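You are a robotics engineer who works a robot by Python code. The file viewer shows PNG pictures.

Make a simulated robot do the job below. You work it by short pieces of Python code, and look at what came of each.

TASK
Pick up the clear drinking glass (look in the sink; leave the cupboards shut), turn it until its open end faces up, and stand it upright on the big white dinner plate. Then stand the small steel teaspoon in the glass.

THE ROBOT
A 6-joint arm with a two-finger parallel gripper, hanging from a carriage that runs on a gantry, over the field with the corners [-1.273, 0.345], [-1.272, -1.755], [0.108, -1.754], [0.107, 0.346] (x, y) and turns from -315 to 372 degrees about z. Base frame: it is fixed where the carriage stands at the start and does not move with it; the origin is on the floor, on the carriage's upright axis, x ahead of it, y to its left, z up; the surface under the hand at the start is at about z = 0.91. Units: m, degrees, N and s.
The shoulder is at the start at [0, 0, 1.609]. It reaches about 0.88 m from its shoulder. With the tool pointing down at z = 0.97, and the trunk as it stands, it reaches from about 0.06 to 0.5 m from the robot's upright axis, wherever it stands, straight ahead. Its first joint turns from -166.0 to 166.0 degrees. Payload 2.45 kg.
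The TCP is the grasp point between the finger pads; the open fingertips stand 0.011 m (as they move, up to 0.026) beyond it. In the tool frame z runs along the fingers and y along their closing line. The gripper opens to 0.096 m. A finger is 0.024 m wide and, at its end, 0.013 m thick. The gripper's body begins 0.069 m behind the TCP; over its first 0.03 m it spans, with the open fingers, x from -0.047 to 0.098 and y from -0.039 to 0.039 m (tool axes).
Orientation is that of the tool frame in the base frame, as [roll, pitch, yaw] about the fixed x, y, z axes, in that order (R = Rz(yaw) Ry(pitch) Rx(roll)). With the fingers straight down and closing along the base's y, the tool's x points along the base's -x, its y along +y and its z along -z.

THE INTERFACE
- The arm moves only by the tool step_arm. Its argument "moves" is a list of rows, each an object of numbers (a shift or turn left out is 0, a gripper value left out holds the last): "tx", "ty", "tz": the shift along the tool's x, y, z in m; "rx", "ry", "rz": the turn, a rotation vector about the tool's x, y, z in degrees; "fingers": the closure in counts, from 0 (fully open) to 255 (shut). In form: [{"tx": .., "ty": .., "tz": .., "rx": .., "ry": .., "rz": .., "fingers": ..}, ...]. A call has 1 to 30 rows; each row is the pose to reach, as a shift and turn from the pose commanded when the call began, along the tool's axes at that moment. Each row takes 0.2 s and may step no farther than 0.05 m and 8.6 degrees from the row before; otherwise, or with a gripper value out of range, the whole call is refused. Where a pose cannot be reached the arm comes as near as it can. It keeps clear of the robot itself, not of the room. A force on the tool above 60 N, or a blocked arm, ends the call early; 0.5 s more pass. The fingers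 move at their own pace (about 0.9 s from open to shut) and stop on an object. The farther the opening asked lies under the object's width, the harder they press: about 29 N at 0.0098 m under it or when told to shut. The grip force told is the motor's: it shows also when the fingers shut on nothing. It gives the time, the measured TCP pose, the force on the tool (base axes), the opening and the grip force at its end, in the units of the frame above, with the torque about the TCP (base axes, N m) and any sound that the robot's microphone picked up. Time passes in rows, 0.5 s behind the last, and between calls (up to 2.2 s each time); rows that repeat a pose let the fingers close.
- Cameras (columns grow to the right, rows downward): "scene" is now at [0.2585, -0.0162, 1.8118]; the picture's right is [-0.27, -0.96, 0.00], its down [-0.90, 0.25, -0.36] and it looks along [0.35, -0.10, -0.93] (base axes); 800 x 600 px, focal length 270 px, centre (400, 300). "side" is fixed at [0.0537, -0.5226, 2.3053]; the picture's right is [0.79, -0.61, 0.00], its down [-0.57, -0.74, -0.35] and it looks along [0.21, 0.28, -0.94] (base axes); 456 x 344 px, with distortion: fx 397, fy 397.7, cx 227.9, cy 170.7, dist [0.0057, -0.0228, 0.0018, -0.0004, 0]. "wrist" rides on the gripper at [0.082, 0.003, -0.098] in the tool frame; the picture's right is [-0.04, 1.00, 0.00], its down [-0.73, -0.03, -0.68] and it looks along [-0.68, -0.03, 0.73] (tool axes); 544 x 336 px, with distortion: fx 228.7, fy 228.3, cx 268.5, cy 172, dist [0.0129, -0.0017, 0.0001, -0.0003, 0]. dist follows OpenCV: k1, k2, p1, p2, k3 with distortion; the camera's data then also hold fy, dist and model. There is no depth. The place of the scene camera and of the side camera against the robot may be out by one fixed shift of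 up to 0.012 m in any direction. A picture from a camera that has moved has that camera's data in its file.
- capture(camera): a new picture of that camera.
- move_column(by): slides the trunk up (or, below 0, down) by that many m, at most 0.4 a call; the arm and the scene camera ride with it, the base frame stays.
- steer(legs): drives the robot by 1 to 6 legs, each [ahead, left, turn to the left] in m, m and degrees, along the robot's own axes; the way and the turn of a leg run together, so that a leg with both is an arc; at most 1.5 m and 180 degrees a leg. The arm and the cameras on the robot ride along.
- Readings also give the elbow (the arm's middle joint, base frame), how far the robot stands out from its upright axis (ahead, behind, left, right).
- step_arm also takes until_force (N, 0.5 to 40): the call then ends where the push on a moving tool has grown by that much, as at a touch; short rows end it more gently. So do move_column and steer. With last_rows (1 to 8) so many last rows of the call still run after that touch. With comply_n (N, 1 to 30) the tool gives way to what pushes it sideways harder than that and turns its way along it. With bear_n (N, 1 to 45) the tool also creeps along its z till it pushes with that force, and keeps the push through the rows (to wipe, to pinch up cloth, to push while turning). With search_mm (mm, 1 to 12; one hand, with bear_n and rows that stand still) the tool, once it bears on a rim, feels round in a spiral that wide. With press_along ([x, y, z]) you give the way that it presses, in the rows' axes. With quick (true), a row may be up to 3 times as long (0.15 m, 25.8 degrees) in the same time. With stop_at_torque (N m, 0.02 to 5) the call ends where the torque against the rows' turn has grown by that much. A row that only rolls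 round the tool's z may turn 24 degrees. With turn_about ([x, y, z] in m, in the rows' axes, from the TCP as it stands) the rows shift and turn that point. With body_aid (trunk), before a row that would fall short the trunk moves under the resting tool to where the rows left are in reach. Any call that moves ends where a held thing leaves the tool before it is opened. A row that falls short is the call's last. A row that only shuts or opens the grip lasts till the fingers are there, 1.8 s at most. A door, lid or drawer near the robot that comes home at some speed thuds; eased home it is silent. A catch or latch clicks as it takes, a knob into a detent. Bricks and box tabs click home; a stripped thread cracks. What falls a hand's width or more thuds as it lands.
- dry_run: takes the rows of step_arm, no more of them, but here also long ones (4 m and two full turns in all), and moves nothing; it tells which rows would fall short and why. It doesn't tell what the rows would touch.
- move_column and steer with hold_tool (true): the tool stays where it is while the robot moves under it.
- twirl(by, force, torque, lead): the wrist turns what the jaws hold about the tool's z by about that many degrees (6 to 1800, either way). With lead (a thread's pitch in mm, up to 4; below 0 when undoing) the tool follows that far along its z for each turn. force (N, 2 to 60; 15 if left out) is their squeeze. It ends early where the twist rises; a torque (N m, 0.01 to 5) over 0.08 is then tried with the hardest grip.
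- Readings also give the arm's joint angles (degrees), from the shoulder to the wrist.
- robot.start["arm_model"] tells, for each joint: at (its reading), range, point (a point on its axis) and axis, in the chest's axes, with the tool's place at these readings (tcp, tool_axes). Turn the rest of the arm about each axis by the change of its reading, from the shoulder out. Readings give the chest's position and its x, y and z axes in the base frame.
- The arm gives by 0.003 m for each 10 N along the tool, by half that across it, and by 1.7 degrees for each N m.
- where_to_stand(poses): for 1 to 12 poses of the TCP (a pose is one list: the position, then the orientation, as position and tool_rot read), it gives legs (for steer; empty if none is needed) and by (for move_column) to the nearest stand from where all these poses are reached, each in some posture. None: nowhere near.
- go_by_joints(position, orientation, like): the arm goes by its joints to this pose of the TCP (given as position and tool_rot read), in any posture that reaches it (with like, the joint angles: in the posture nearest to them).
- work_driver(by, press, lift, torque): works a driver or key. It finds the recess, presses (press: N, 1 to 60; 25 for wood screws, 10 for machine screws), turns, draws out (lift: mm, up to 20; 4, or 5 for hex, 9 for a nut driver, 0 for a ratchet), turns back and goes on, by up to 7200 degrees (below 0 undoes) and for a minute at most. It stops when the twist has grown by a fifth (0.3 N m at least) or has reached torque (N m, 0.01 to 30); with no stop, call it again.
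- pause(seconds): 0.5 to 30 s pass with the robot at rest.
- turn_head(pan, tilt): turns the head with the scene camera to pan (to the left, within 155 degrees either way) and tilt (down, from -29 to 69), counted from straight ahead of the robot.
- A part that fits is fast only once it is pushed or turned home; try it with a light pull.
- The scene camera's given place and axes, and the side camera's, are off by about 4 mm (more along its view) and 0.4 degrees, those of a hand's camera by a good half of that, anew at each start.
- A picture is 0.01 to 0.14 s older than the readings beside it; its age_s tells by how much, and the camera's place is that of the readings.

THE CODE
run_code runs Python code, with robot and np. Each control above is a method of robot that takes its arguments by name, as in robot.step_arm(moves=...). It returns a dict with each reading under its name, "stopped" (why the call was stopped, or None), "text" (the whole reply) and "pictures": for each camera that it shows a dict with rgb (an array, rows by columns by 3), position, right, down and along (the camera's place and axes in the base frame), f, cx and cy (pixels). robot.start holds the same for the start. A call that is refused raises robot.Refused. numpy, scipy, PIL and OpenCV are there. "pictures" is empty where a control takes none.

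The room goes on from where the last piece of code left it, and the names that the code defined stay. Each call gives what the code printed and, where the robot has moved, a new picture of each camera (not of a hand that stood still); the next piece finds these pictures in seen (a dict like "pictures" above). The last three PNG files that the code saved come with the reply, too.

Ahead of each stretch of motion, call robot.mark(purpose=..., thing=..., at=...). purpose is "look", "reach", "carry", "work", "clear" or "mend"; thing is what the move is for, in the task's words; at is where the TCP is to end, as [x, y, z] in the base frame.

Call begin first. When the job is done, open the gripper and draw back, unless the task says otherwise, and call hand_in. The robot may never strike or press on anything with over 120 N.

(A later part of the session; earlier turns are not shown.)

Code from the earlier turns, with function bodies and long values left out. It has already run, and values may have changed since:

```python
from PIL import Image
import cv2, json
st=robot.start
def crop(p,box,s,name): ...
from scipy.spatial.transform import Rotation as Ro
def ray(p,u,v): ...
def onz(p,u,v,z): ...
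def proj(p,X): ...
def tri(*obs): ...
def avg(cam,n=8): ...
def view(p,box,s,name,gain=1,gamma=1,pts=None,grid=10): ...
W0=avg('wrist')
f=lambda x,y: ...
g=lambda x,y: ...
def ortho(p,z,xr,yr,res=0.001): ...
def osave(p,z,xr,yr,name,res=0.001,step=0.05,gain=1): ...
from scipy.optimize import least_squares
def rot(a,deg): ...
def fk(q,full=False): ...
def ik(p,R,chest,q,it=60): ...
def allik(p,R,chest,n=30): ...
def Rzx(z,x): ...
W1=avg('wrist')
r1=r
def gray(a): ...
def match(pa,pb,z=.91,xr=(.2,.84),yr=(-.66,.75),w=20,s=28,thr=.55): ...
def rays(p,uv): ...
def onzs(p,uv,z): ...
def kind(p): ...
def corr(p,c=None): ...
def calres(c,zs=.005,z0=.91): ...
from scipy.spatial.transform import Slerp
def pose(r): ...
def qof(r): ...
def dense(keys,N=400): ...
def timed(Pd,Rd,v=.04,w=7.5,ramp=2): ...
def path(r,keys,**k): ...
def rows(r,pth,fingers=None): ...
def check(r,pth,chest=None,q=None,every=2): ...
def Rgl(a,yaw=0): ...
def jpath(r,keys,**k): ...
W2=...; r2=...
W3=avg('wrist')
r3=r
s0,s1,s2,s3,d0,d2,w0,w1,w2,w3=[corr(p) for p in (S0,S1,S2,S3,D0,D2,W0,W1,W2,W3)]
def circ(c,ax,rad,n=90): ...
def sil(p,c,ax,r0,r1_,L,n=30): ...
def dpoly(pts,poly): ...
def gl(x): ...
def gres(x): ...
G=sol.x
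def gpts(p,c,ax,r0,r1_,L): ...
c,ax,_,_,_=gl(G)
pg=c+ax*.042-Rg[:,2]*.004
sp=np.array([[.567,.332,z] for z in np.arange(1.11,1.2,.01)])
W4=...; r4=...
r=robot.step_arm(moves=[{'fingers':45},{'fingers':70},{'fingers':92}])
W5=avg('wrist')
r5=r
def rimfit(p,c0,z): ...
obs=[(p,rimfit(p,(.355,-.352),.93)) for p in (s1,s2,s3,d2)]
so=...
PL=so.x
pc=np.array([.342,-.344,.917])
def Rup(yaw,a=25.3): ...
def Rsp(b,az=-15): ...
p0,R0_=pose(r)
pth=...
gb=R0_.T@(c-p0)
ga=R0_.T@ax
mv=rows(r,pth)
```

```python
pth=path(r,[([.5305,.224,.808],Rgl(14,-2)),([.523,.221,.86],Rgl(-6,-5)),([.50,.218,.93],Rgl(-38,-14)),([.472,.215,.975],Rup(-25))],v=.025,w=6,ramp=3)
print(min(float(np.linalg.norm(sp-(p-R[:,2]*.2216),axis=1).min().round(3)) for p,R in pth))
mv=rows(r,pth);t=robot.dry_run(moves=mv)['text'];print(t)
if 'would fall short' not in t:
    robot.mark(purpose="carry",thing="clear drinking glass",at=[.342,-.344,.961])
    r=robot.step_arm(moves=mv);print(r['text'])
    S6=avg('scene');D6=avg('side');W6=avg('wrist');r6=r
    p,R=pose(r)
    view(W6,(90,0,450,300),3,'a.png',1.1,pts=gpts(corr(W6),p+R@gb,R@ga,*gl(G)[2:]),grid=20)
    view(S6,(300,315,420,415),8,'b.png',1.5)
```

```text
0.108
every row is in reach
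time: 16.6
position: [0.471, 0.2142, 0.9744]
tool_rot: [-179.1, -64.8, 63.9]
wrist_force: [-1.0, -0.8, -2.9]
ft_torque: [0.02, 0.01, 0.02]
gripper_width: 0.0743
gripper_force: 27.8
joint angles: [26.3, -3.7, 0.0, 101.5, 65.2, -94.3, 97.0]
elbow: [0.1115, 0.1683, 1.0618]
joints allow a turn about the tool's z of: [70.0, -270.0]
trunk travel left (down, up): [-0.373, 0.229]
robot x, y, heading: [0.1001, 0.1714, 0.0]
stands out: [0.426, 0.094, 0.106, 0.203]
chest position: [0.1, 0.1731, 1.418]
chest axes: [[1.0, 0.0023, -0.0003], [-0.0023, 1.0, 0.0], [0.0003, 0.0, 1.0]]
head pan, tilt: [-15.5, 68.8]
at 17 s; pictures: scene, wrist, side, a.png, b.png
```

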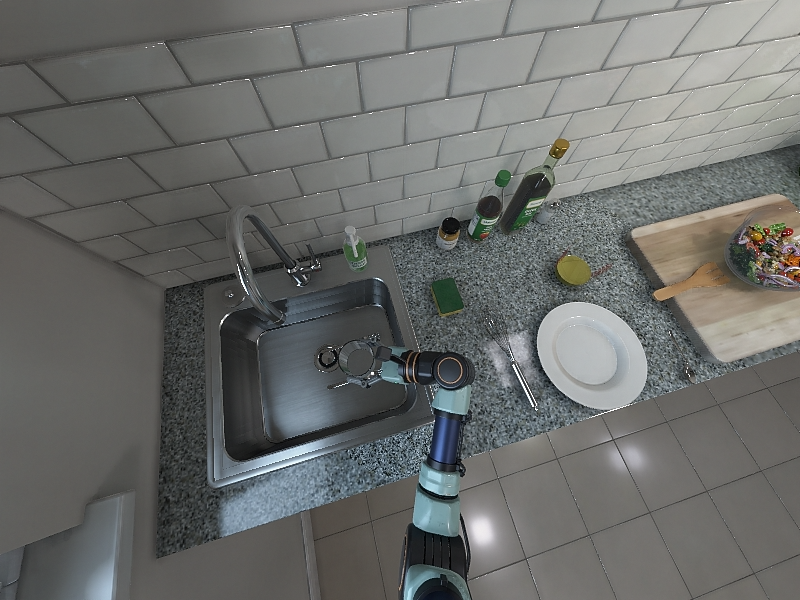

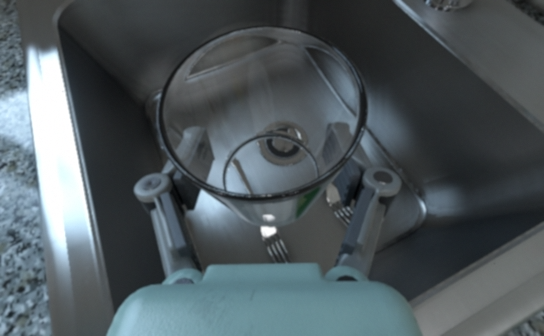

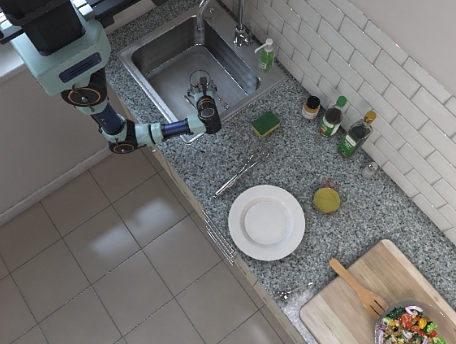

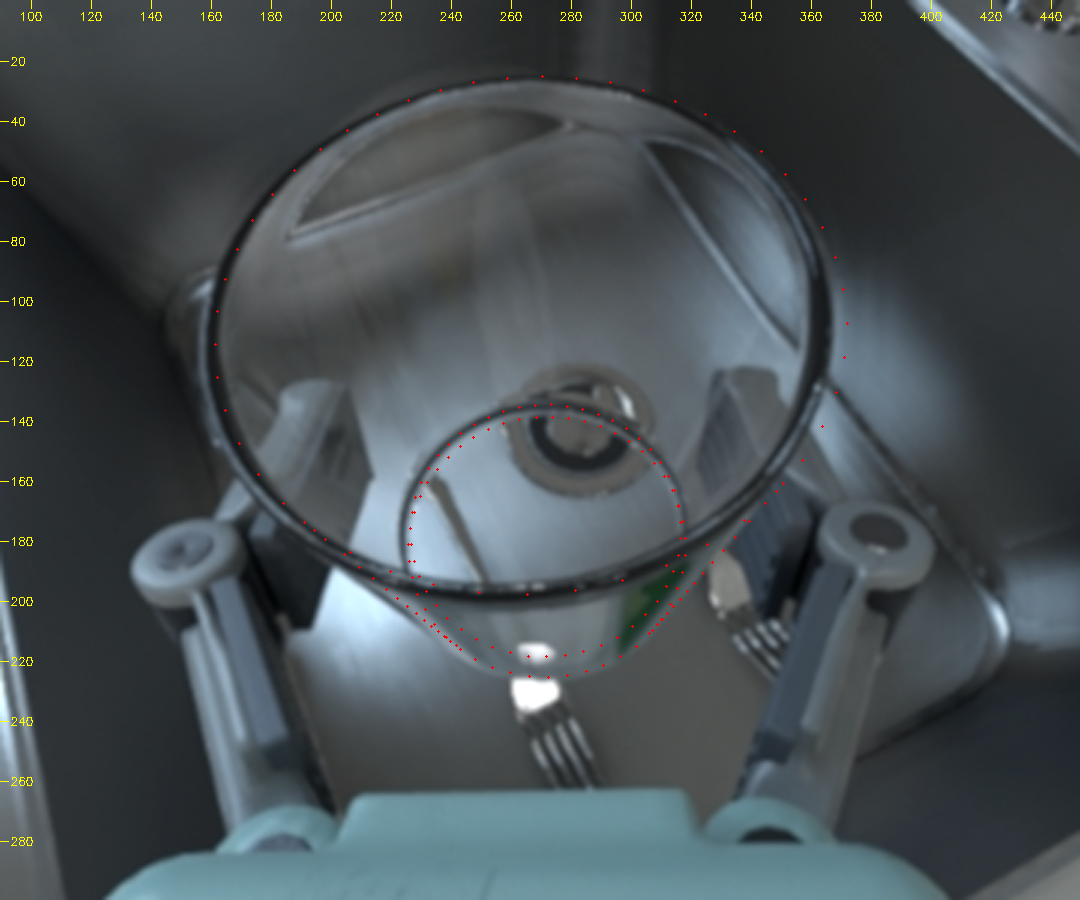

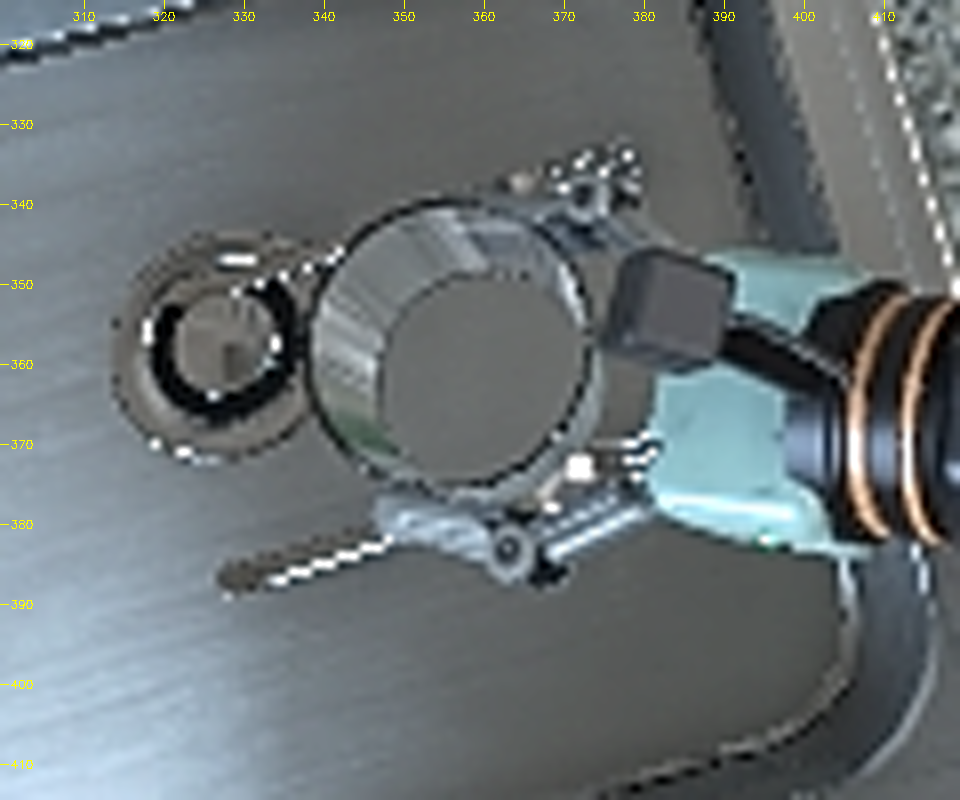

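```python
robot.mark(purpose="carry",thing="clear drinking glass",at=[.342,-.344,.961])
r=robot.move_column(by=0.10);print(r['stopped'],r['position'],r['gripper_width'])
if r['stopped'] is None:
    r=robot.steer(legs=[[-0.131,-0.561,0]]);print(r['text'])
    S7=avg('scene');D7=avg('side');W7=avg('wrist');r7=r
    p,R=pose(r)
    view(W7,(90,0,450,300),3,'a.png',1.0,pts=gpts(corr(W7),p+R@gb,R@ga,*gl(G)[2:]),grid=20)
    view(S7,(300,220,560,440),4,'b.png',1.1,grid=20)
```

```text
None [0.472, 0.2152, 1.0738] 0.0743
time: 21.8
position: [0.3434, -0.3559, 1.0748]
tool_rot: [-179.1, -65.0, 64.2]
wrist_force: [0.4, 0.2, -2.8]
ft_torque: [-0.03, 0.02, -0.02]
gripper_width: 0.0743
gripper_force: 28.6
joint angles: [26.3, -3.7, 0.0, 101.4, 65.2, -94.3, 97.0]
elbow: [-0.0162, -0.4047, 1.1619]
trunk travel left (down, up): [-0.473, 0.129]
robot x, y, heading: [-0.0275, -0.4008, 0.4]
stands out: [0.426, 0.094, 0.106, 0.203]
chest position: [-0.0297, -0.3998, 1.5198]
chest axes: [[1.0, 0.0059, -0.0001], [-0.0059, 1.0, 0.0], [0.0001, 0.0, 1.0]]
head pan, tilt: [-15.5, 68.8]
at 22 s; pictures: scene, wrist, side, a.png, b.png
```

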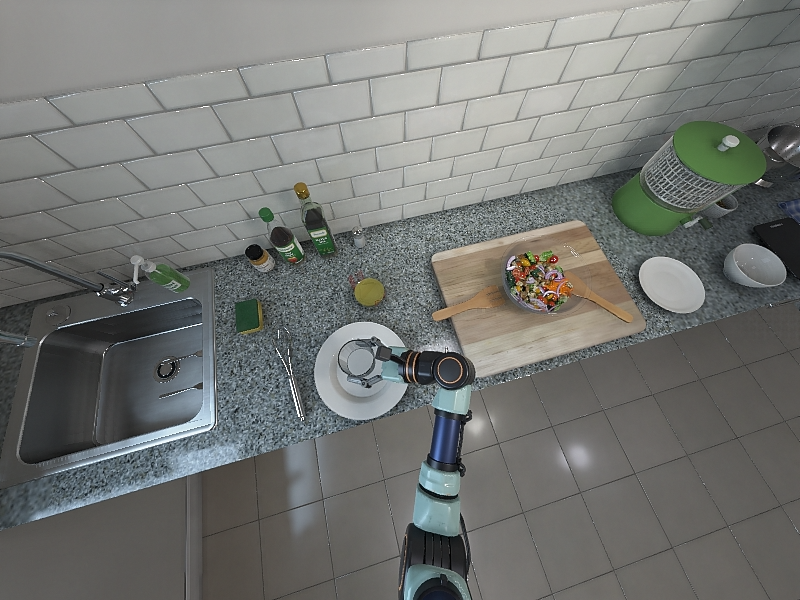

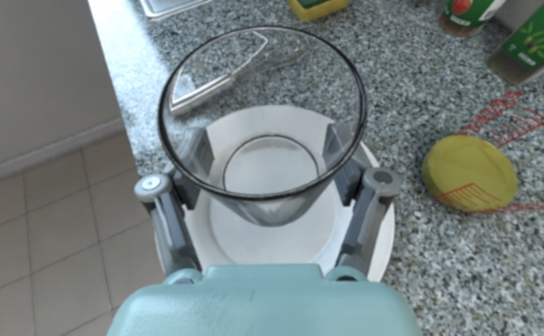

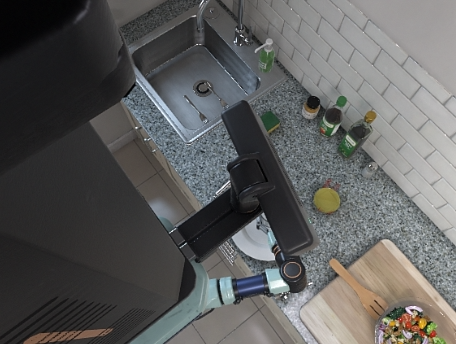

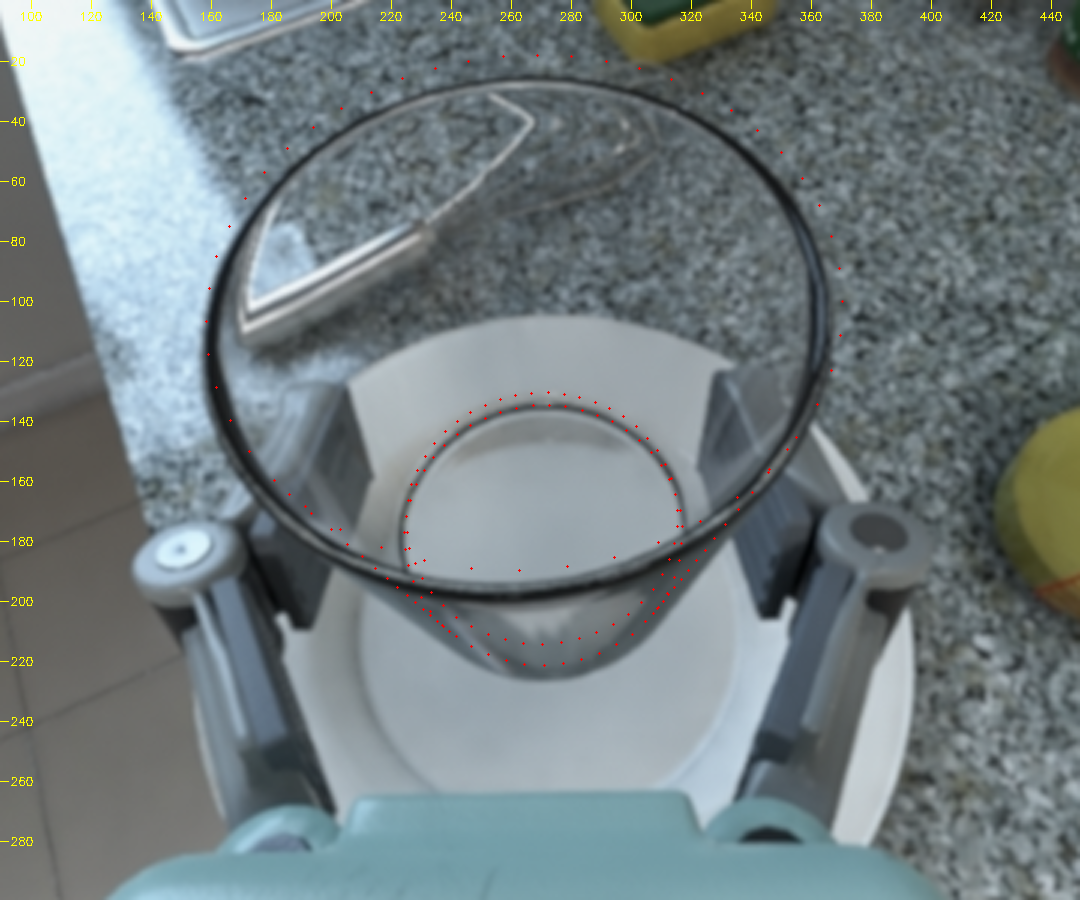

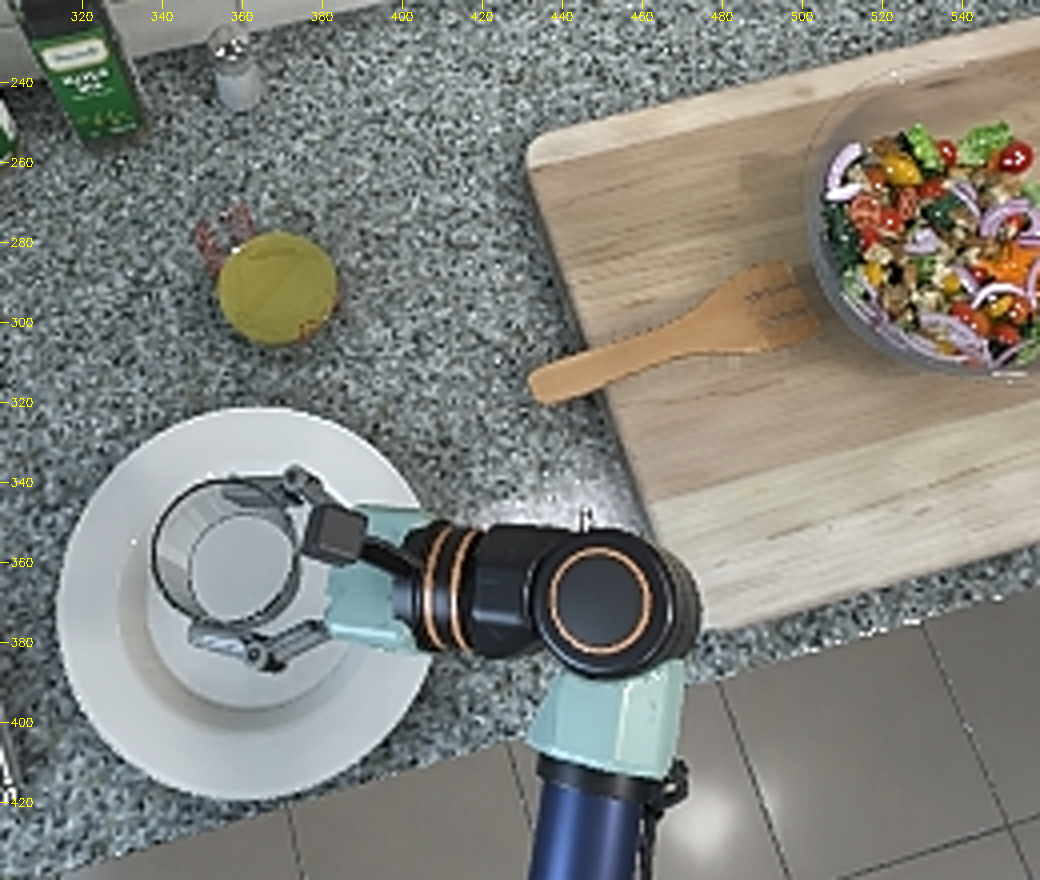

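```python
cp=robot.capture(camera='wrist');print({k:v for k,v in cp.items() if k not in('pictures','text')})
def camtool(W,r):
    p,R=pose(r);return R.T@(W['position']-p),R.T@np.c_[W['right'],W['down'],W['along']]
CT=[camtool(W,rr) for W,rr in [(W0,st),(W1,r1),(W2,r2),(W3,r3),(W4,r4),(W5,r5),(W6,r6),(W7,r7)]]
for a_,b_ in CT: print(a_.round(4),b_[:,2].round(4),b_[:,0].round(4))
print(camtool(st['pictures']['wrist'],st)[0], r7['pictures'].keys(), r6['pictures'].keys())
def ridge(W,p,C,half=5):
    gimg=cv2.cvtColor(W['rgb'],cv2.COLOR_RGB2GRAY).astype(np.float32);uv=proj(p,C);cen=uv.mean(0);out=[]
    for u in uv:
        n=(u-cen)/np.linalg.norm(u-cen);s=np.arange(-half,half+.01,.25);xy=(u+s[:,None]*n).astype(np.float32)
        v=cv2.remap(gimg,xy[:,:1],xy[:,1:],cv2.INTER_CUBIC)[:,0];th=v.min()+.35*(min(v[0],v[-1])-v.min())
        if min(v[0],v[-1])-v.min()>12: out.append(xy[v<=th].mean(0))
    return np.array(out)
```

```text
{'stopped': None, 'taken': ''}
[ 0.0853  0.0031 -0.0977] [-0.6769 -0.0265  0.7356] [-0.0395  0.9992 -0.0003]
[ 0.083   0.0017 -0.0981] [-0.6779 -0.0255  0.7347] [-0.0386  0.9992 -0.0011]
[ 0.0814  0.003  -0.0994] [-0.6809 -0.0272  0.7318] [-0.041   0.9991 -0.0011]
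[ 0.0818  0.0009 -0.0981] [-0.6803 -0.0259  0.7324] [-0.0403  0.9992 -0.0022]
[ 0.0821  0.0019 -0.0973] [-0.6786 -0.0298  0.734 ] [-0.0406  0.9992  0.003 ]
[ 0.0822  0.0017 -0.0972] [-0.6785 -0.0281  0.734 ] [-0.0393  0.9993  0.0019]
[ 0.0822  0.0019 -0.0981] [-0.6771 -0.0274  0.7354] [-0.0389  0.9992  0.0014]
[ 0.0802  0.0023 -0.0993] [-0.6804 -0.0256  0.7325] [-0.0389  0.9993 -0.0013]
[ 0.08532953  0.0031     -0.09774908] dict_keys([]) dict_keys([])
at 22 s; pictures: none, as the robot has not moved
```

```python
cT=np.mean([a_ for a_,b_ in CT],0);cR=Ro.from_matrix([b_ for a_,b_ in CT]).mean().as_matrix()
def posew(W):
    R=Ro.from_matrix(np.c_[W['right'],W['down'],W['along']]@cR.T).as_matrix();return W['position']-R@cT,R
for W,rr in [(W0,st),(W1,r1),(W2,r2),(W3,r3),(W4,r4),(W5,r5),(W6,r6),(W7,r7)]:
    C=np.array(rr['chest axes']).T;print(rr['position'],posew(W)[0].round(4),(C@fk(qof(rr))[0]+rr['chest position']).round(4))
def intool(W):
    q=dict(W);q['position']=cT;q['right'],q['down'],q['along']=cR.T;return corr(q)
def fitglass(W,p,c0,a0,free=False,dims=(.0909,.0389,.0108,.0325)):
    L,rm,hb,ri=dims
    m=ridge(W,p,circ(c0+a0*L,a0,rm,80),8);i_=ridge(W,p,circ(c0+a0*hb,a0,ri,80),5);i_=i_[dpoly(i_,proj(p,circ(c0+a0*L,a0,rm)))>9];i_=i_[i_[:,1]<190]
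    def un(x):
        a=x[3:6]/np.linalg.norm(x[3:6]);return x[:3],a
    def res(x):
        c,a=un(x);return np.r_[dpoly(m,proj(p,circ(c+a*L,a,rm))),dpoly(i_,proj(p,circ(c+a*hb,a,x[6]))),100*(np.linalg.norm(x[3:6])-1)]
    s=least_squares(res,np.r_[c0,a0,ri],x_scale=.01,loss='soft_l1',f_scale=.5);print(len(m),len(i_),np.abs(s.fun).mean().round(2),s.x[6].round(4));return un(s.x)
print('prior',gb.round(4),ga.round(4))
for W in (W4,W5,W6,W7):
    cb,ca=fitglass(W,intool(W),gb,ga);print(cb.round(4),ca.round(4),np.degrees(np.arcsin(-ca[2])).round(2),'world',(posew(W)[1]@ca).round(4))
w7=corr(W7);s7=corr(S7)
view(W7,(90,0,450,300),3,'a.png',1.0,pts=proj(w7,np.vstack([circ(PL[:3],[0,0,1],PL[3]),circ(pc,[0,0,1],.0765)])),grid=20)
```

```text
[0.4826, -0.2171, 1.219] [ 0.4793 -0.216   1.2184] [ 0.481  -0.2158  1.218 ]
[0.5822, -0.0417, 1.2184] [ 0.5813 -0.0419  1.2183] [ 0.5819 -0.0417  1.2175]
[0.5327, 0.1755, 1.1095] [0.5336 0.1743 1.1109] [0.5324 0.1752 1.1112]
[0.5342, 0.1756, 0.9209] [0.5332 0.1749 0.921 ] [0.5339 0.1737 0.9204]
[0.5307, 0.2257, 0.7826] [0.5301 0.2253 0.7818] [0.5302 0.2253 0.7808]
[0.5306, 0.226, 0.7829] [0.5301 0.2256 0.782 ] [0.5303 0.2253 0.781 ]
[0.471, 0.2142, 0.9744] [0.4709 0.2145 0.9744] [0.4717 0.2139 0.9732]
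[0.3434, -0.3559, 1.0748] [ 0.3429 -0.358   1.0733] [ 0.3418 -0.3576  1.0746]
prior [-0.0368  0.0003  0.0229] [ 0.9033  0.0004 -0.4291]
66 16 0.44 0.0317
[-0.036   0.0013  0.0235] [ 0.8931 -0.0093 -0.4497] 26.72 world [0.0253 0.9965 0.0792]
64 19 0.47 0.0315
[-0.0366 -0.0002  0.024 ] [ 0.8943 -0.0109 -0.4473] 26.57 world [0.0238 0.9968 0.0766]
54 35 1.06 0.0321
[-0.0369  0.0001  0.0229] [ 0.8983 -0.0173 -0.439 ] 26.04 world [-0.017  -0.0109  0.9998]
74 41 1.03 0.0312
[-0.0365  0.0001  0.0236] [ 0.894  -0.0136 -0.4478] 26.6 world [-0.0184 -0.0202  0.9996]
at 22 s; pictures: a.png
```

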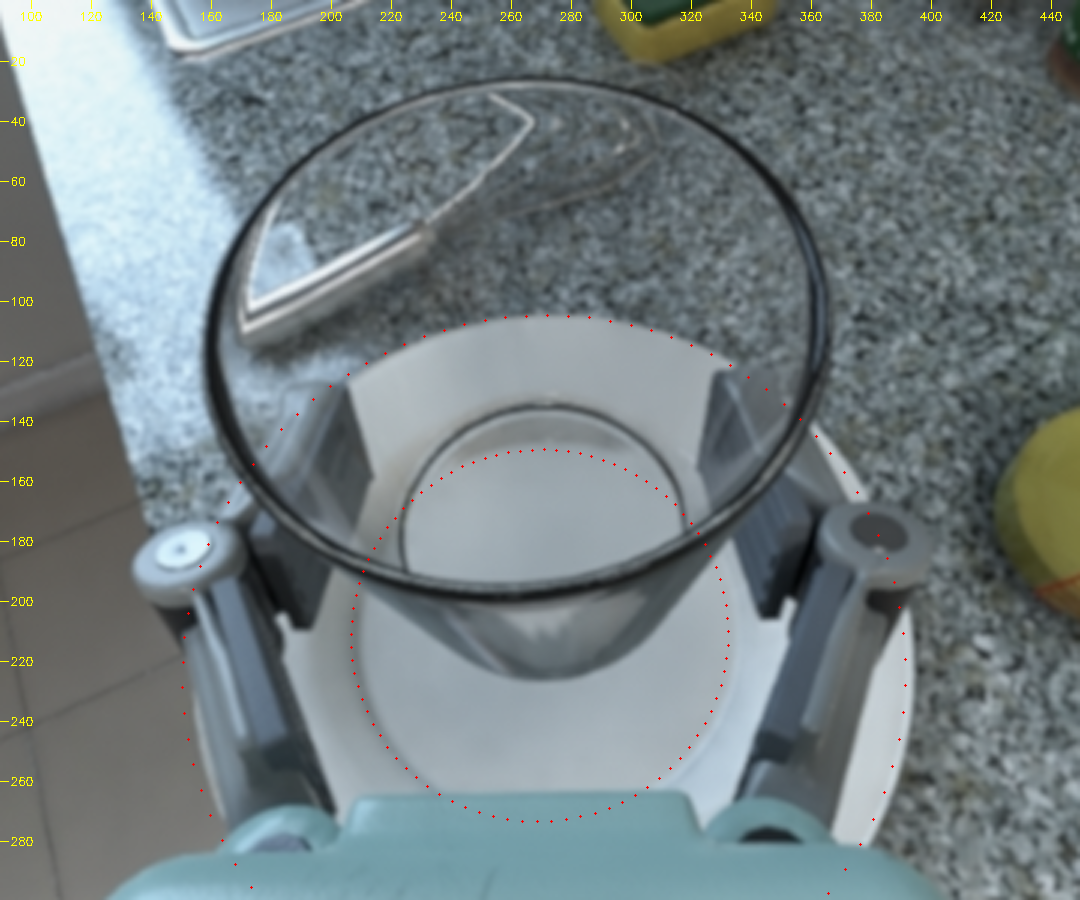

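```python
def best(r,W=None):
    C=np.array(r['chest axes']).T;pf,Rf=fk(qof(r));L=[pose(r),(C@pf+r['chest position'],C@Rf)]
    if W is not None:L+= [posew(W)]*2
    q=dict(r);q['position']=np.mean([a for a,b in L],0);q['tool_rot']=Ro.from_matrix([b for a,b in L]).mean().as_euler('xyz',degrees=True);return q
def align(a,b):
    v=np.cross(a,b);return rot(v,np.degrees(np.arctan2(np.linalg.norm(v),np.dot(a,b))))
gb=np.array([-.0367,0,.0235]);ga=np.array([.900,-.008,-.436]);ga/=np.linalg.norm(ga)
rb=best(r,W7);p,R=pose(rb);Rp=align(R@ga,[0,0,1])@R;pp=pc+[.001,0,0]-Rp@gb;print(pp)
robot.mark(purpose="carry",thing="clear drinking glass",at=pp.tolist())
r=robot.step_arm(moves=rows(rb,path(rb,[(pp+[0,0,.009],Rp)],v=.022,ramp=3)));print(r['stopped'],r['position'],r['wrist_force'])
if r['stopped'] is None and r['wrist_force'][2]<0:
    p,R=pose(r)
    r=robot.step_arm(moves=rows(r,[(p-[0,0,.0015*i],R) for i in range(1,12)]),until_force=3);print(r['text'])
S8=avg('scene',4);W8=avg('wrist',4);r8=r;print(pose(best(r,W8))[0])
```

```text
[ 0.34113623 -0.34881184  0.96027254]
None [0.3398, -0.3475, 0.9694] [0.5, 0.4, -2.2]
time: 25.6
position: [0.3411, -0.3482, 0.9622]
tool_rot: [-179.3, -64.2, 64.5]
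wrist_force: [0.9, -0.6, -3.0]
ft_torque: [0.04, 0.06, 0.02]
gripper_width: 0.0743
gripper_force: 28.2
joint angles: [25.0, -1.6, 0.0, 78.2, 64.9, -84.1, 78.3]
elbow: [-0.0043, -0.4081, 1.165]
joints allow a turn about the tool's z of: [90.0, -250.0]
trunk travel left (down, up): [-0.473, 0.129]
robot x, y, heading: [-0.0276, -0.4011, 0.4]
stands out: [0.424, 0.094, 0.106, 0.193]
chest position: [-0.0297, -0.4001, 1.5198]
chest axes: [[1.0, 0.0059, -0.0001], [-0.0059, 1.0, 0.0], [0.0001, 0.0, 1.0]]
head pan, tilt: [-15.5, 68.8]
stopped in row 7: the force on the tool changed by as much as was asked; the commanded pose now lies on the row's line, as far along as the tool got
[ 0.34035557 -0.34927736  0.96170663]
at 26 s; pictures: scene, wrist, side
```

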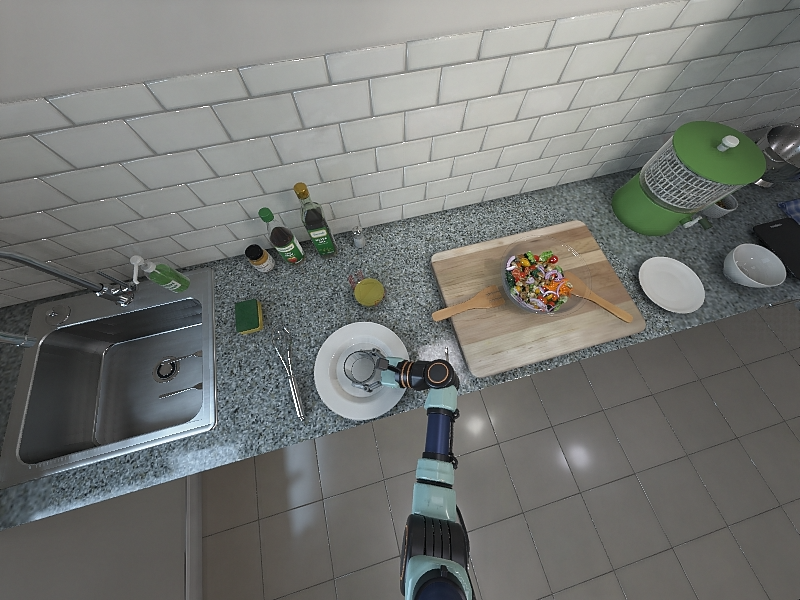

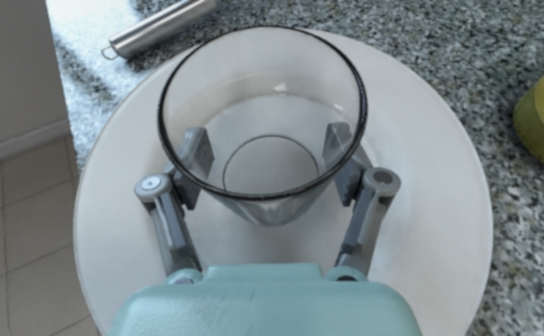

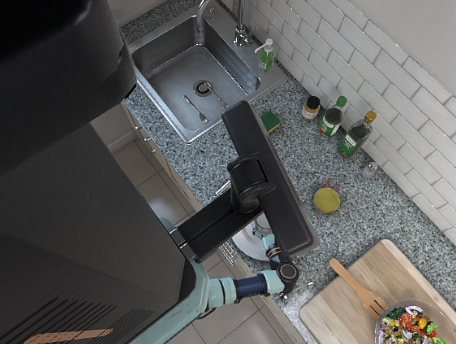

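```python
print('tip',tri((s0,566.2,370.7),(d0,274.7,298.2)),'end',tri((s0,554.3,329.3),(d0,312.3,282.3)),'neck',tri((s0,562.3,354.8),(d0,289,291.8)))
ims=[ortho(p,.914,(.19,.36),(-.63,-.53),.0004) for p in (s0,s1,s3,d2,corr(S8))]
a=np.hstack(ims);a=cv2.resize(np.clip(a*1.2,0,255).astype(np.uint8),None,fx=1.2,fy=1.2);Image.fromarray(a).save('a.png')
print('board corner',tri((s0,380+835/4-.5,230+497/4-.5),(s3,722,362)), 'wood fork end',tri((s0,380+650/4-.5,230+292/4-.5),(d0,329.5,259.5),(s7,432,316)))
rb=best(r,W8);p,R=pose(rb)
sg=np.array([.315,-.590,.912]);Rs=Rsp(10,-16);ph=sg-Rs[:,2]*(.026+.05)
pth=jpath(rb,[(p-R[:,2]*.04+[0,0,.002],R),(p-R[:,2]*.085+[0,0,.012],R),([.30,-.52,1.03],Slerp([0,1],Ro.from_matrix([R,Rs]))(.5).as_matrix()),(ph,Rs)],v=.03,w=8,ramp=2);check(rb,pth)
print(robot.dry_run(moves=rows(rb,pth))['text'])
```

```text
tip (array([ 0.2037, -0.5599,  0.926 ]), [0.0005, 0.0005]) end (array([ 0.3387, -0.5983,  0.9088]), [0.0001, 0.0001]) neck (array([ 0.2533, -0.573 ,  0.925 ]), [0.0005, 0.0005])
board corner (array([ 0.2322, -0.6464,  0.9376]), [0.0011, 0.0011]) wood fork end (array([ 0.4304, -0.5773,  0.947 ]), [0.0009, 0.0048, 0.0041])
Traceback (most recent call last):
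  File "code24", line 8, in <module>
    pth=jpath(rb,[(p-R[:,2]*.04+[0,0,.002],R),(p-R[:,2]*.085+[0,0,.012],R),([.30,-.52,1.03],Slerp([0,1],Ro.from_matrix([R,Rs]))(.5).as_matrix()),(ph,Rs)],v=.03,w=8,ramp=2);check(rb,pth)
  File "code11", line 7, in jpath
    q,e=ik(p,dR.T@R,ch,q);assert e<1e-3,(e,q);Q.append(q)
                                 ^^^^^^
AssertionError: (np.float64(0.06367468942612613), array([  36.97758717,   15.669462  ,   84.37579922,   32.82226575, -115.3       ,   37.88162772]))
at 26 s; pictures: a.png
```

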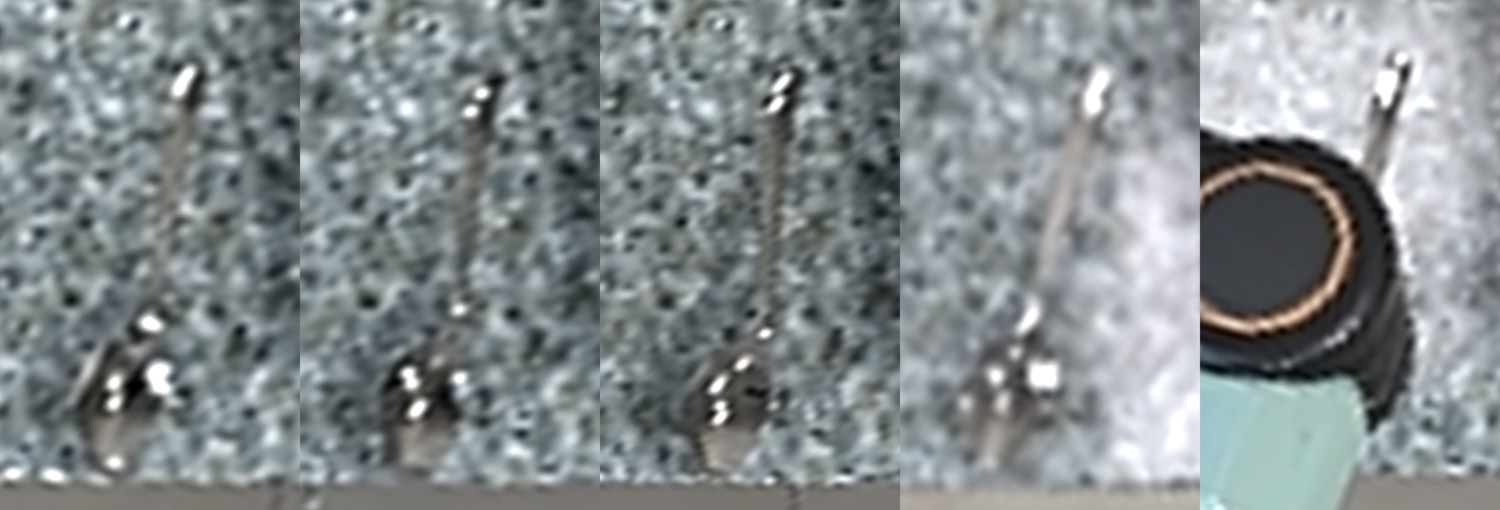

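```python
sg=np.array([.315,-.591,.913]);ph=sg-Rs[:,2]*(.026+.05)
pth=jpath(rb,[(p-R[:,2]*.04+[0,0,.002],R),(p-R[:,2]*.085+[0,0,.012],R),(ph,Rs)],v=.03,w=8,ramp=2);check(rb,pth,every=1)
for p_,R_ in pth:
    tips=np.array([p_+R_@[sx*.012,sy*.048,.011] for sx in(-1,1) for sy in (-1,1)]+[p_+R_@[sx*.015,sy*.075,-.02] for sx in(-1,1) for sy in (-1,1)]+[p_+R_@[.098,0,-.085]])
    print(np.linalg.norm(tips[:,:2]-pc[:2],axis=1).min().round(3),tips[:,2].min().round(3),end=' | ')
print(robot.dry_run(moves=rows(rb,pth))['text'])
```

```text
0 [ 0.337 -0.357  0.966] q [ 26.  -2.  79.  65. -86.  78.] err 0.0000 elb [-0.01 -0.41  1.16] wr [ 0.253 -0.538  1.062] cam [ 0.315 -0.405  1.082]
1 [ 0.329 -0.372  0.974] q [ 29.  -2.  81.  64. -89.  79.] err 0.0000 elb [-0.01 -0.41  1.16] wr [ 0.246 -0.553  1.071] cam [ 0.308 -0.42   1.091]
2 [ 0.321 -0.394  0.991] q [ 33.  -2.  84.  63. -94.  79.] err 0.0000 elb [-0.01 -0.41  1.16] wr [ 0.237 -0.575  1.087] cam [ 0.299 -0.442  1.107]
3 [ 0.312 -0.415  1.008] q [ 37.  -2.  87.  63. -99.  80.] err 0.0000 elb [-0.01 -0.41  1.16] wr [ 0.227 -0.596  1.103] cam [ 0.29  -0.463  1.124]
4 [ 0.298 -0.422  1.004] q [  38.   -1.   88.   59. -104.   78.] err 0.0000 elb [-0.01 -0.42  1.17] wr [ 0.229 -0.603  1.111] cam [ 0.28  -0.464  1.123]
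5 [ 0.294 -0.432  0.996] q [  38.   -0.   88.   54. -105.   72.] err 0.0000 elb [-0.   -0.42  1.17] wr [ 0.238 -0.608  1.118] cam [ 0.276 -0.465  1.118]
6 [ 0.294 -0.443  0.989] q [  37.    1.   88.   50. -106.   66.] err 0.0000 elb [ 0.01 -0.43  1.17] wr [ 0.246 -0.612  1.125] cam [ 0.273 -0.466  1.113]
7 [ 0.294 -0.456  0.983] q [  37.    3.   88.   45. -107.   60.] err 0.0000 elb [ 0.01 -0.43  1.17] wr [ 0.255 -0.615  1.132] cam [ 0.27  -0.469  1.108]
8 [ 0.295 -0.469  0.978] q [  36.    4.   87.   41. -108.   53.] err 0.0000 elb [ 0.02 -0.44  1.17] wr [ 0.265 -0.617  1.139] cam [ 0.267 -0.474  1.102]
9 [ 0.296 -0.482  0.973] q [  36.    5.   87.   36. -108.   47.] err 0.0000 elb [ 0.03 -0.44  1.17] wr [ 0.274 -0.619  1.146] cam [ 0.264 -0.479  1.097]
10 [ 0.298 -0.495  0.97 ] q [  35.    7.   87.   32. -108.   41.] err 0.0000 elb [ 0.03 -0.44  1.17] wr [ 0.284 -0.62   1.153] cam [ 0.262 -0.486  1.093]
11 [ 0.301 -0.508  0.969] q [  34.    8.   86.   27. -109.   34.] err 0.0000 elb [ 0.04 -0.45  1.17] wr [ 0.294 -0.62   1.16 ] cam [ 0.26  -0.495  1.089]
12 [ 0.303 -0.522  0.968] q [  33.    9.   86.   23. -109.   28.] err 0.0000 elb [ 0.05 -0.45  1.18] wr [ 0.304 -0.62   1.166] cam [ 0.258 -0.504  1.086]
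13 [ 0.306 -0.535  0.968] q [  33.   11.   85.   19. -109.   21.] err 0.0000 elb [ 0.06 -0.45  1.18] wr [ 0.314 -0.619  1.173] cam [ 0.257 -0.515  1.084]
14 [ 0.31  -0.547  0.97 ] q [  32.   12.   85.   15. -109.   14.] err 0.0000 elb [ 0.06 -0.46  1.18] wr [ 0.324 -0.618  1.18 ] cam [ 0.257 -0.526  1.084]
15 [ 0.314 -0.56   0.973] q [  31.   13.   84.   10. -109.    8.] err 0.0000 elb [ 0.07 -0.46  1.18] wr [ 0.334 -0.616  1.186] cam [ 0.257 -0.539  1.085]
16 [ 0.318 -0.572  0.977] q [  30.   15.   84.    6. -109.    1.] err 0.0000 elb [ 0.08 -0.46  1.19] wr [ 0.344 -0.613  1.193] cam [ 0.259 -0.551  1.088]
17 [ 0.323 -0.584  0.982] q [  29.   16.   83.    2. -109.   -5.] err 0.0000 elb [ 0.09 -0.46  1.19] wr [ 0.354 -0.609  1.2  ] cam [ 0.262 -0.564  1.093]
18 [ 0.326 -0.591  0.986] q [  28.   17.   83.   -1. -109.  -10.] err 0.0000 elb [ 0.09 -0.46  1.19] wr [ 0.361 -0.607  1.204] cam [ 0.265 -0.573  1.096]
19 [ 0.328 -0.595  0.988] q [  27.   17.   82.   -2. -109.  -12.] err 0.0000 elb [ 0.09 -0.46  1.19] wr [ 0.365 -0.605  1.206] cam [ 0.266 -0.577  1.099]
0.047 0.95 | 0.05 0.958 | 0.06 0.975 | 0.077 0.992 | 0.08 0.988 | 0.085 0.977 | 0.092 0.967 | 0.099 0.958 | 0.106 0.951 | 0.114 0.946 | 0.122 0.943 | 0.131 0.941 | 0.139 0.942 | 0.143 0.944 | 0.148 0.947 | 0.154 0.952 | 0.16 0.959 | 0.167 0.966 | 0.173 0.972 | 0.175 0.975 | every row is in reach
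at 26 s; pictures: scene, wrist, side
```

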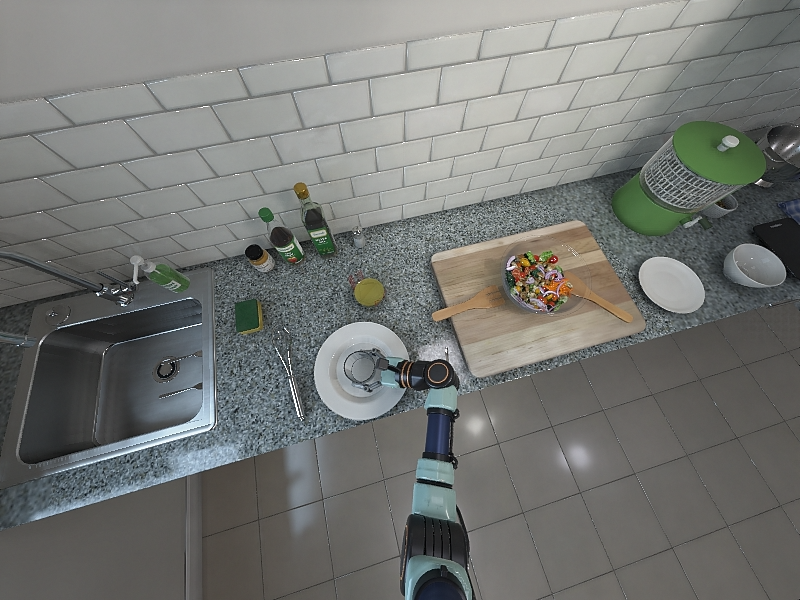

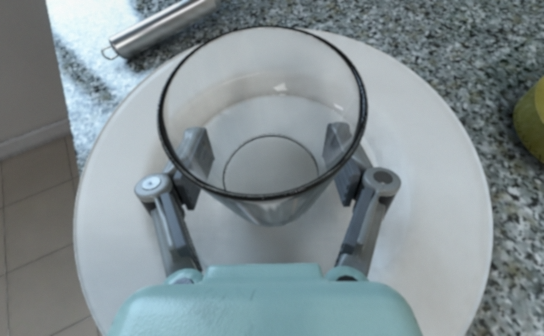

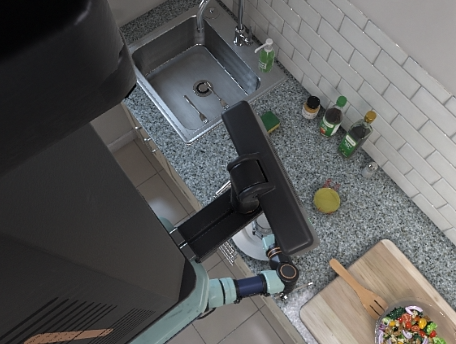

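```python
robot.mark(purpose="clear",thing="clear drinking glass",at=(p-R[:,2]*.085+[0,0,.012]).tolist())
r=robot.step_arm(moves=rows(rb,[(p-[0,0,.0006],R)]*4,fingers=lambda i,n:[75,55,25,0][i]));print(r['text'])
W9=avg('wrist',4);r9=r
rb=best(r,W9);p,R=pose(rb)
cb,ca=fitglass(W9,corr(W9),p+R@gb,R@ga);print('glass',cb.round(4),ca.round(3))
Rm=fk([33,8,86,31,-99,38])[1]
pth=jpath(rb,[(p-R[:,2]*.04+[0,0,.002],R),(p-R[:,2]*.08+[0,0,.008],R),([.315,-.512,1.008],Rm),(ph,Rs)],v=.03,w=8,ramp=2);check(rb,pth,every=2)
for p_,R_ in pth:
    tips=np.array([p_+R_@[sx*.012,sy*.048,.011] for sx in(-1,1) for sy in (-1,1)]+[p_+R_@[sx*.015,sy*.075,-.02] for sx in(-1,1) for sy in (-1,1)]+[p_+R_@[.098,0,-.085]])
    print(np.linalg.norm(tips[:,:2]-pc[:2],axis=1).min().round(3),tips[:,2].min().round(3),end=' | ')
print(robot.dry_run(moves=rows(rb,pth))['text'])
```

```text
time: 26.7
position: [0.3405, -0.3482, 0.9607]
tool_rot: [-178.9, -64.3, 64.3]
wrist_force: [-0.5, 0.4, -0.9]
mean force: [-0.09, -0.09, -0.2]
ft_torque: [-0.01, -0.04, -0.01]
gripper_width: 0.0959
gripper_force: 0.3
joint angles: [24.8, -1.5, 0.0, 77.9, 65.0, -84.0, 78.3]
elbow: [-0.0027, -0.4105, 1.1626]
joints allow a turn about the tool's z of: [90.0, -250.0]
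trunk travel left (down, up): [-0.473, 0.129]
robot x, y, heading: [-0.0276, -0.4011, 0.4]
stands out: [0.431, 0.094, 0.106, 0.192]
chest position: [-0.0297, -0.4001, 1.5198]
chest axes: [[1.0, 0.0059, 0.0], [-0.0059, 1.0, 0.0], [0.0, 0.0, 1.0]]
head pan, tilt: [-15.5, 68.8]
69 30 0.89 0.0294
glass [ 0.3424 -0.3424  0.9171] [-0.006 -0.03   1.   ]
0 [ 0.336 -0.356  0.965] q [ 26.  -2.  79.  65. -86.  78.] err 0.0000 elb [-0.01 -0.41  1.16] wr [ 0.253 -0.538  1.061] cam [ 0.315 -0.405  1.082]
2 [ 0.32  -0.395  0.989] q [ 34.  -2.  84.  63. -94.  79.] err 0.0000 elb [-0.01 -0.41  1.16] wr [ 0.236 -0.577  1.085] cam [ 0.298 -0.444  1.106]
4 [ 0.307 -0.423  1.012] q [  37.   -1.   90.   59. -102.   76.] err 0.0000 elb [-0.01 -0.42  1.17] wr [ 0.234 -0.6    1.123] cam [ 0.283 -0.46   1.131]
6 [ 0.308 -0.446  1.011] q [  37.    0.   94.   51. -105.   65.] err 0.0000 elb [ 0.   -0.42  1.17] wr [ 0.246 -0.607  1.151] cam [ 0.275 -0.463  1.134]
8 [ 0.311 -0.475  1.009] q [  37.    2.   96.   42. -106.   54.] err 0.0000 elb [ 0.01 -0.43  1.17] wr [ 0.257 -0.613  1.175] cam [ 0.268 -0.472  1.13 ]
10 [ 0.315 -0.508  1.008] q [  36.    5.   97.   33. -107.   41.] err 0.0000 elb [ 0.02 -0.44  1.17] wr [ 0.27  -0.618  1.195] cam [ 0.262 -0.489  1.123]
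12 [ 0.318 -0.54   1.006] q [  35.    7.   96.   24. -108.   28.] err 0.0000 elb [ 0.04 -0.45  1.17] wr [ 0.287 -0.621  1.21 ] cam [ 0.257 -0.511  1.115]
14 [ 0.321 -0.565  1.002] q [  33.   11.   93.   14. -109.   14.] err 0.0000 elb [ 0.05 -0.45  1.18] wr [ 0.31  -0.619  1.216] cam [ 0.256 -0.534  1.107]
16 [ 0.325 -0.583  0.996] q [  30.   14.   89.    6. -109.    1.] err 0.0000 elb [ 0.07 -0.46  1.18] wr [ 0.337 -0.614  1.215] cam [ 0.259 -0.557  1.102]
18 [ 0.327 -0.593  0.989] q [  28.   17.   84.   -1. -109.  -10.] err 0.0000 elb [ 0.09 -0.46  1.19] wr [ 0.36  -0.607  1.208] cam [ 0.265 -0.574  1.099]
19 [ 0.328 -0.595  0.988] q [  27.   17.   82.   -2. -109.  -12.] err 0.0000 elb [ 0.09 -0.46  1.19] wr [ 0.365 -0.605  1.206] cam [ 0.266 -0.577  1.099]
0.048 0.949 | 0.05 0.958 | 0.062 0.973 | 0.078 0.99 | 0.081 0.992 | 0.088 0.988 | 0.095 0.984 | 0.104 0.981 | 0.114 0.978 | 0.125 0.977 | 0.137 0.977 | 0.148 0.977 | 0.156 0.978 | 0.16 0.979 | 0.164 0.979 | 0.167 0.979 | 0.17 0.979 | 0.173 0.977 | 0.175 0.976 | 0.175 0.975 | every row is in reach
at 27 s; pictures: scene, wrist, side
```

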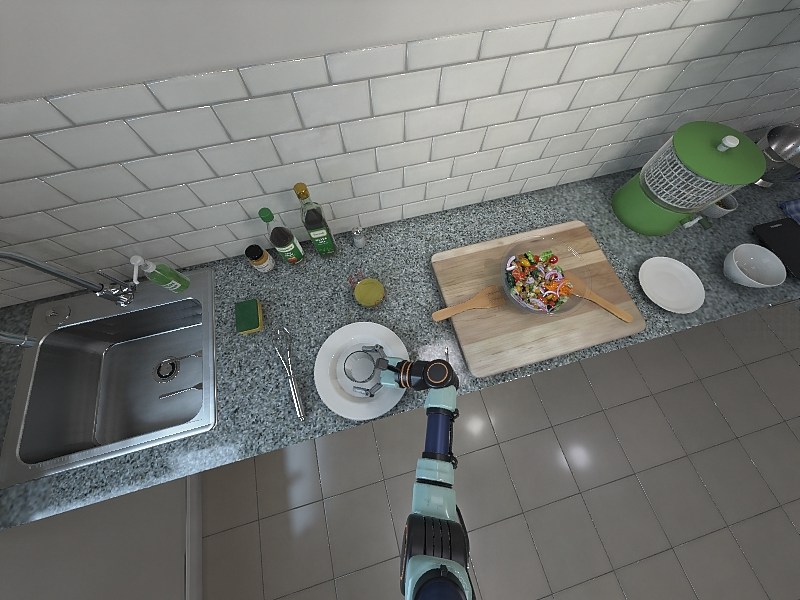

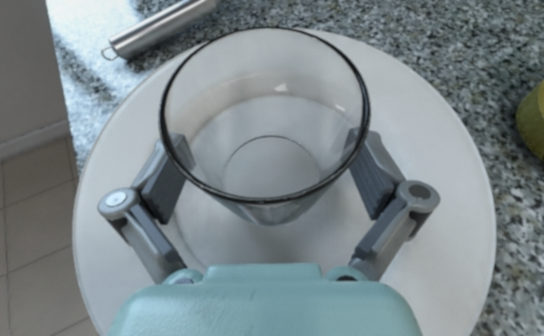

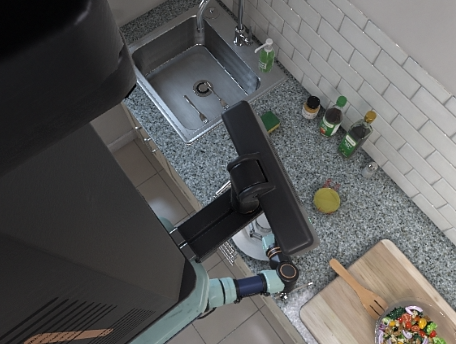

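```python
gc=cb+ca*.0909;print('rim centre',gc.round(4))
robot.mark(purpose="reach",thing="small steel teaspoon",at=(sg-Rs[:,2]*.026).tolist())
r=robot.step_arm(moves=rows(rb,pth,fingers=lambda i,n:0 if i<8 else min(185,(i-7)*25)));print(r['text'])
S10=avg('scene');D10=avg('side');W10=avg('wrist');r10=r
view(W10,(170,0,370,200),5,'a.png',1.1)
view(S10,(310,310,480,430),6,'b.png',1.1)
```

```text
rim centre [ 0.3419 -0.3451  1.0079]
time: 31.0
position: [0.3284, -0.5959, 0.989]
tool_rot: [-180.0, -10.0, 163.8]
wrist_force: [0.1, 0.6, 0.2]
ft_torque: [0.01, -0.01, -0.01]
gripper_width: 0.0264
gripper_force: 0.1
joint angles: [27.9, 17.1, 0.0, 82.8, -2.1, -109.8, -12.0]
elbow: [0.0946, -0.4641, 1.1924]
joints allow a turn about the tool's z of: [180.0, -160.0]
trunk travel left (down, up): [-0.473, 0.129]
robot x, y, heading: [-0.0276, -0.4011, 0.4]
stands out: [0.449, 0.094, 0.106, 0.261]
chest position: [-0.0296, -0.4001, 1.5198]
chest axes: [[1.0, 0.0059, 0.0001], [-0.0059, 1.0, 0.0], [-0.0001, 0.0, 1.0]]
head pan, tilt: [-15.5, 68.8]
at 31 s; pictures: scene, wrist, side, a.png, b.png
```

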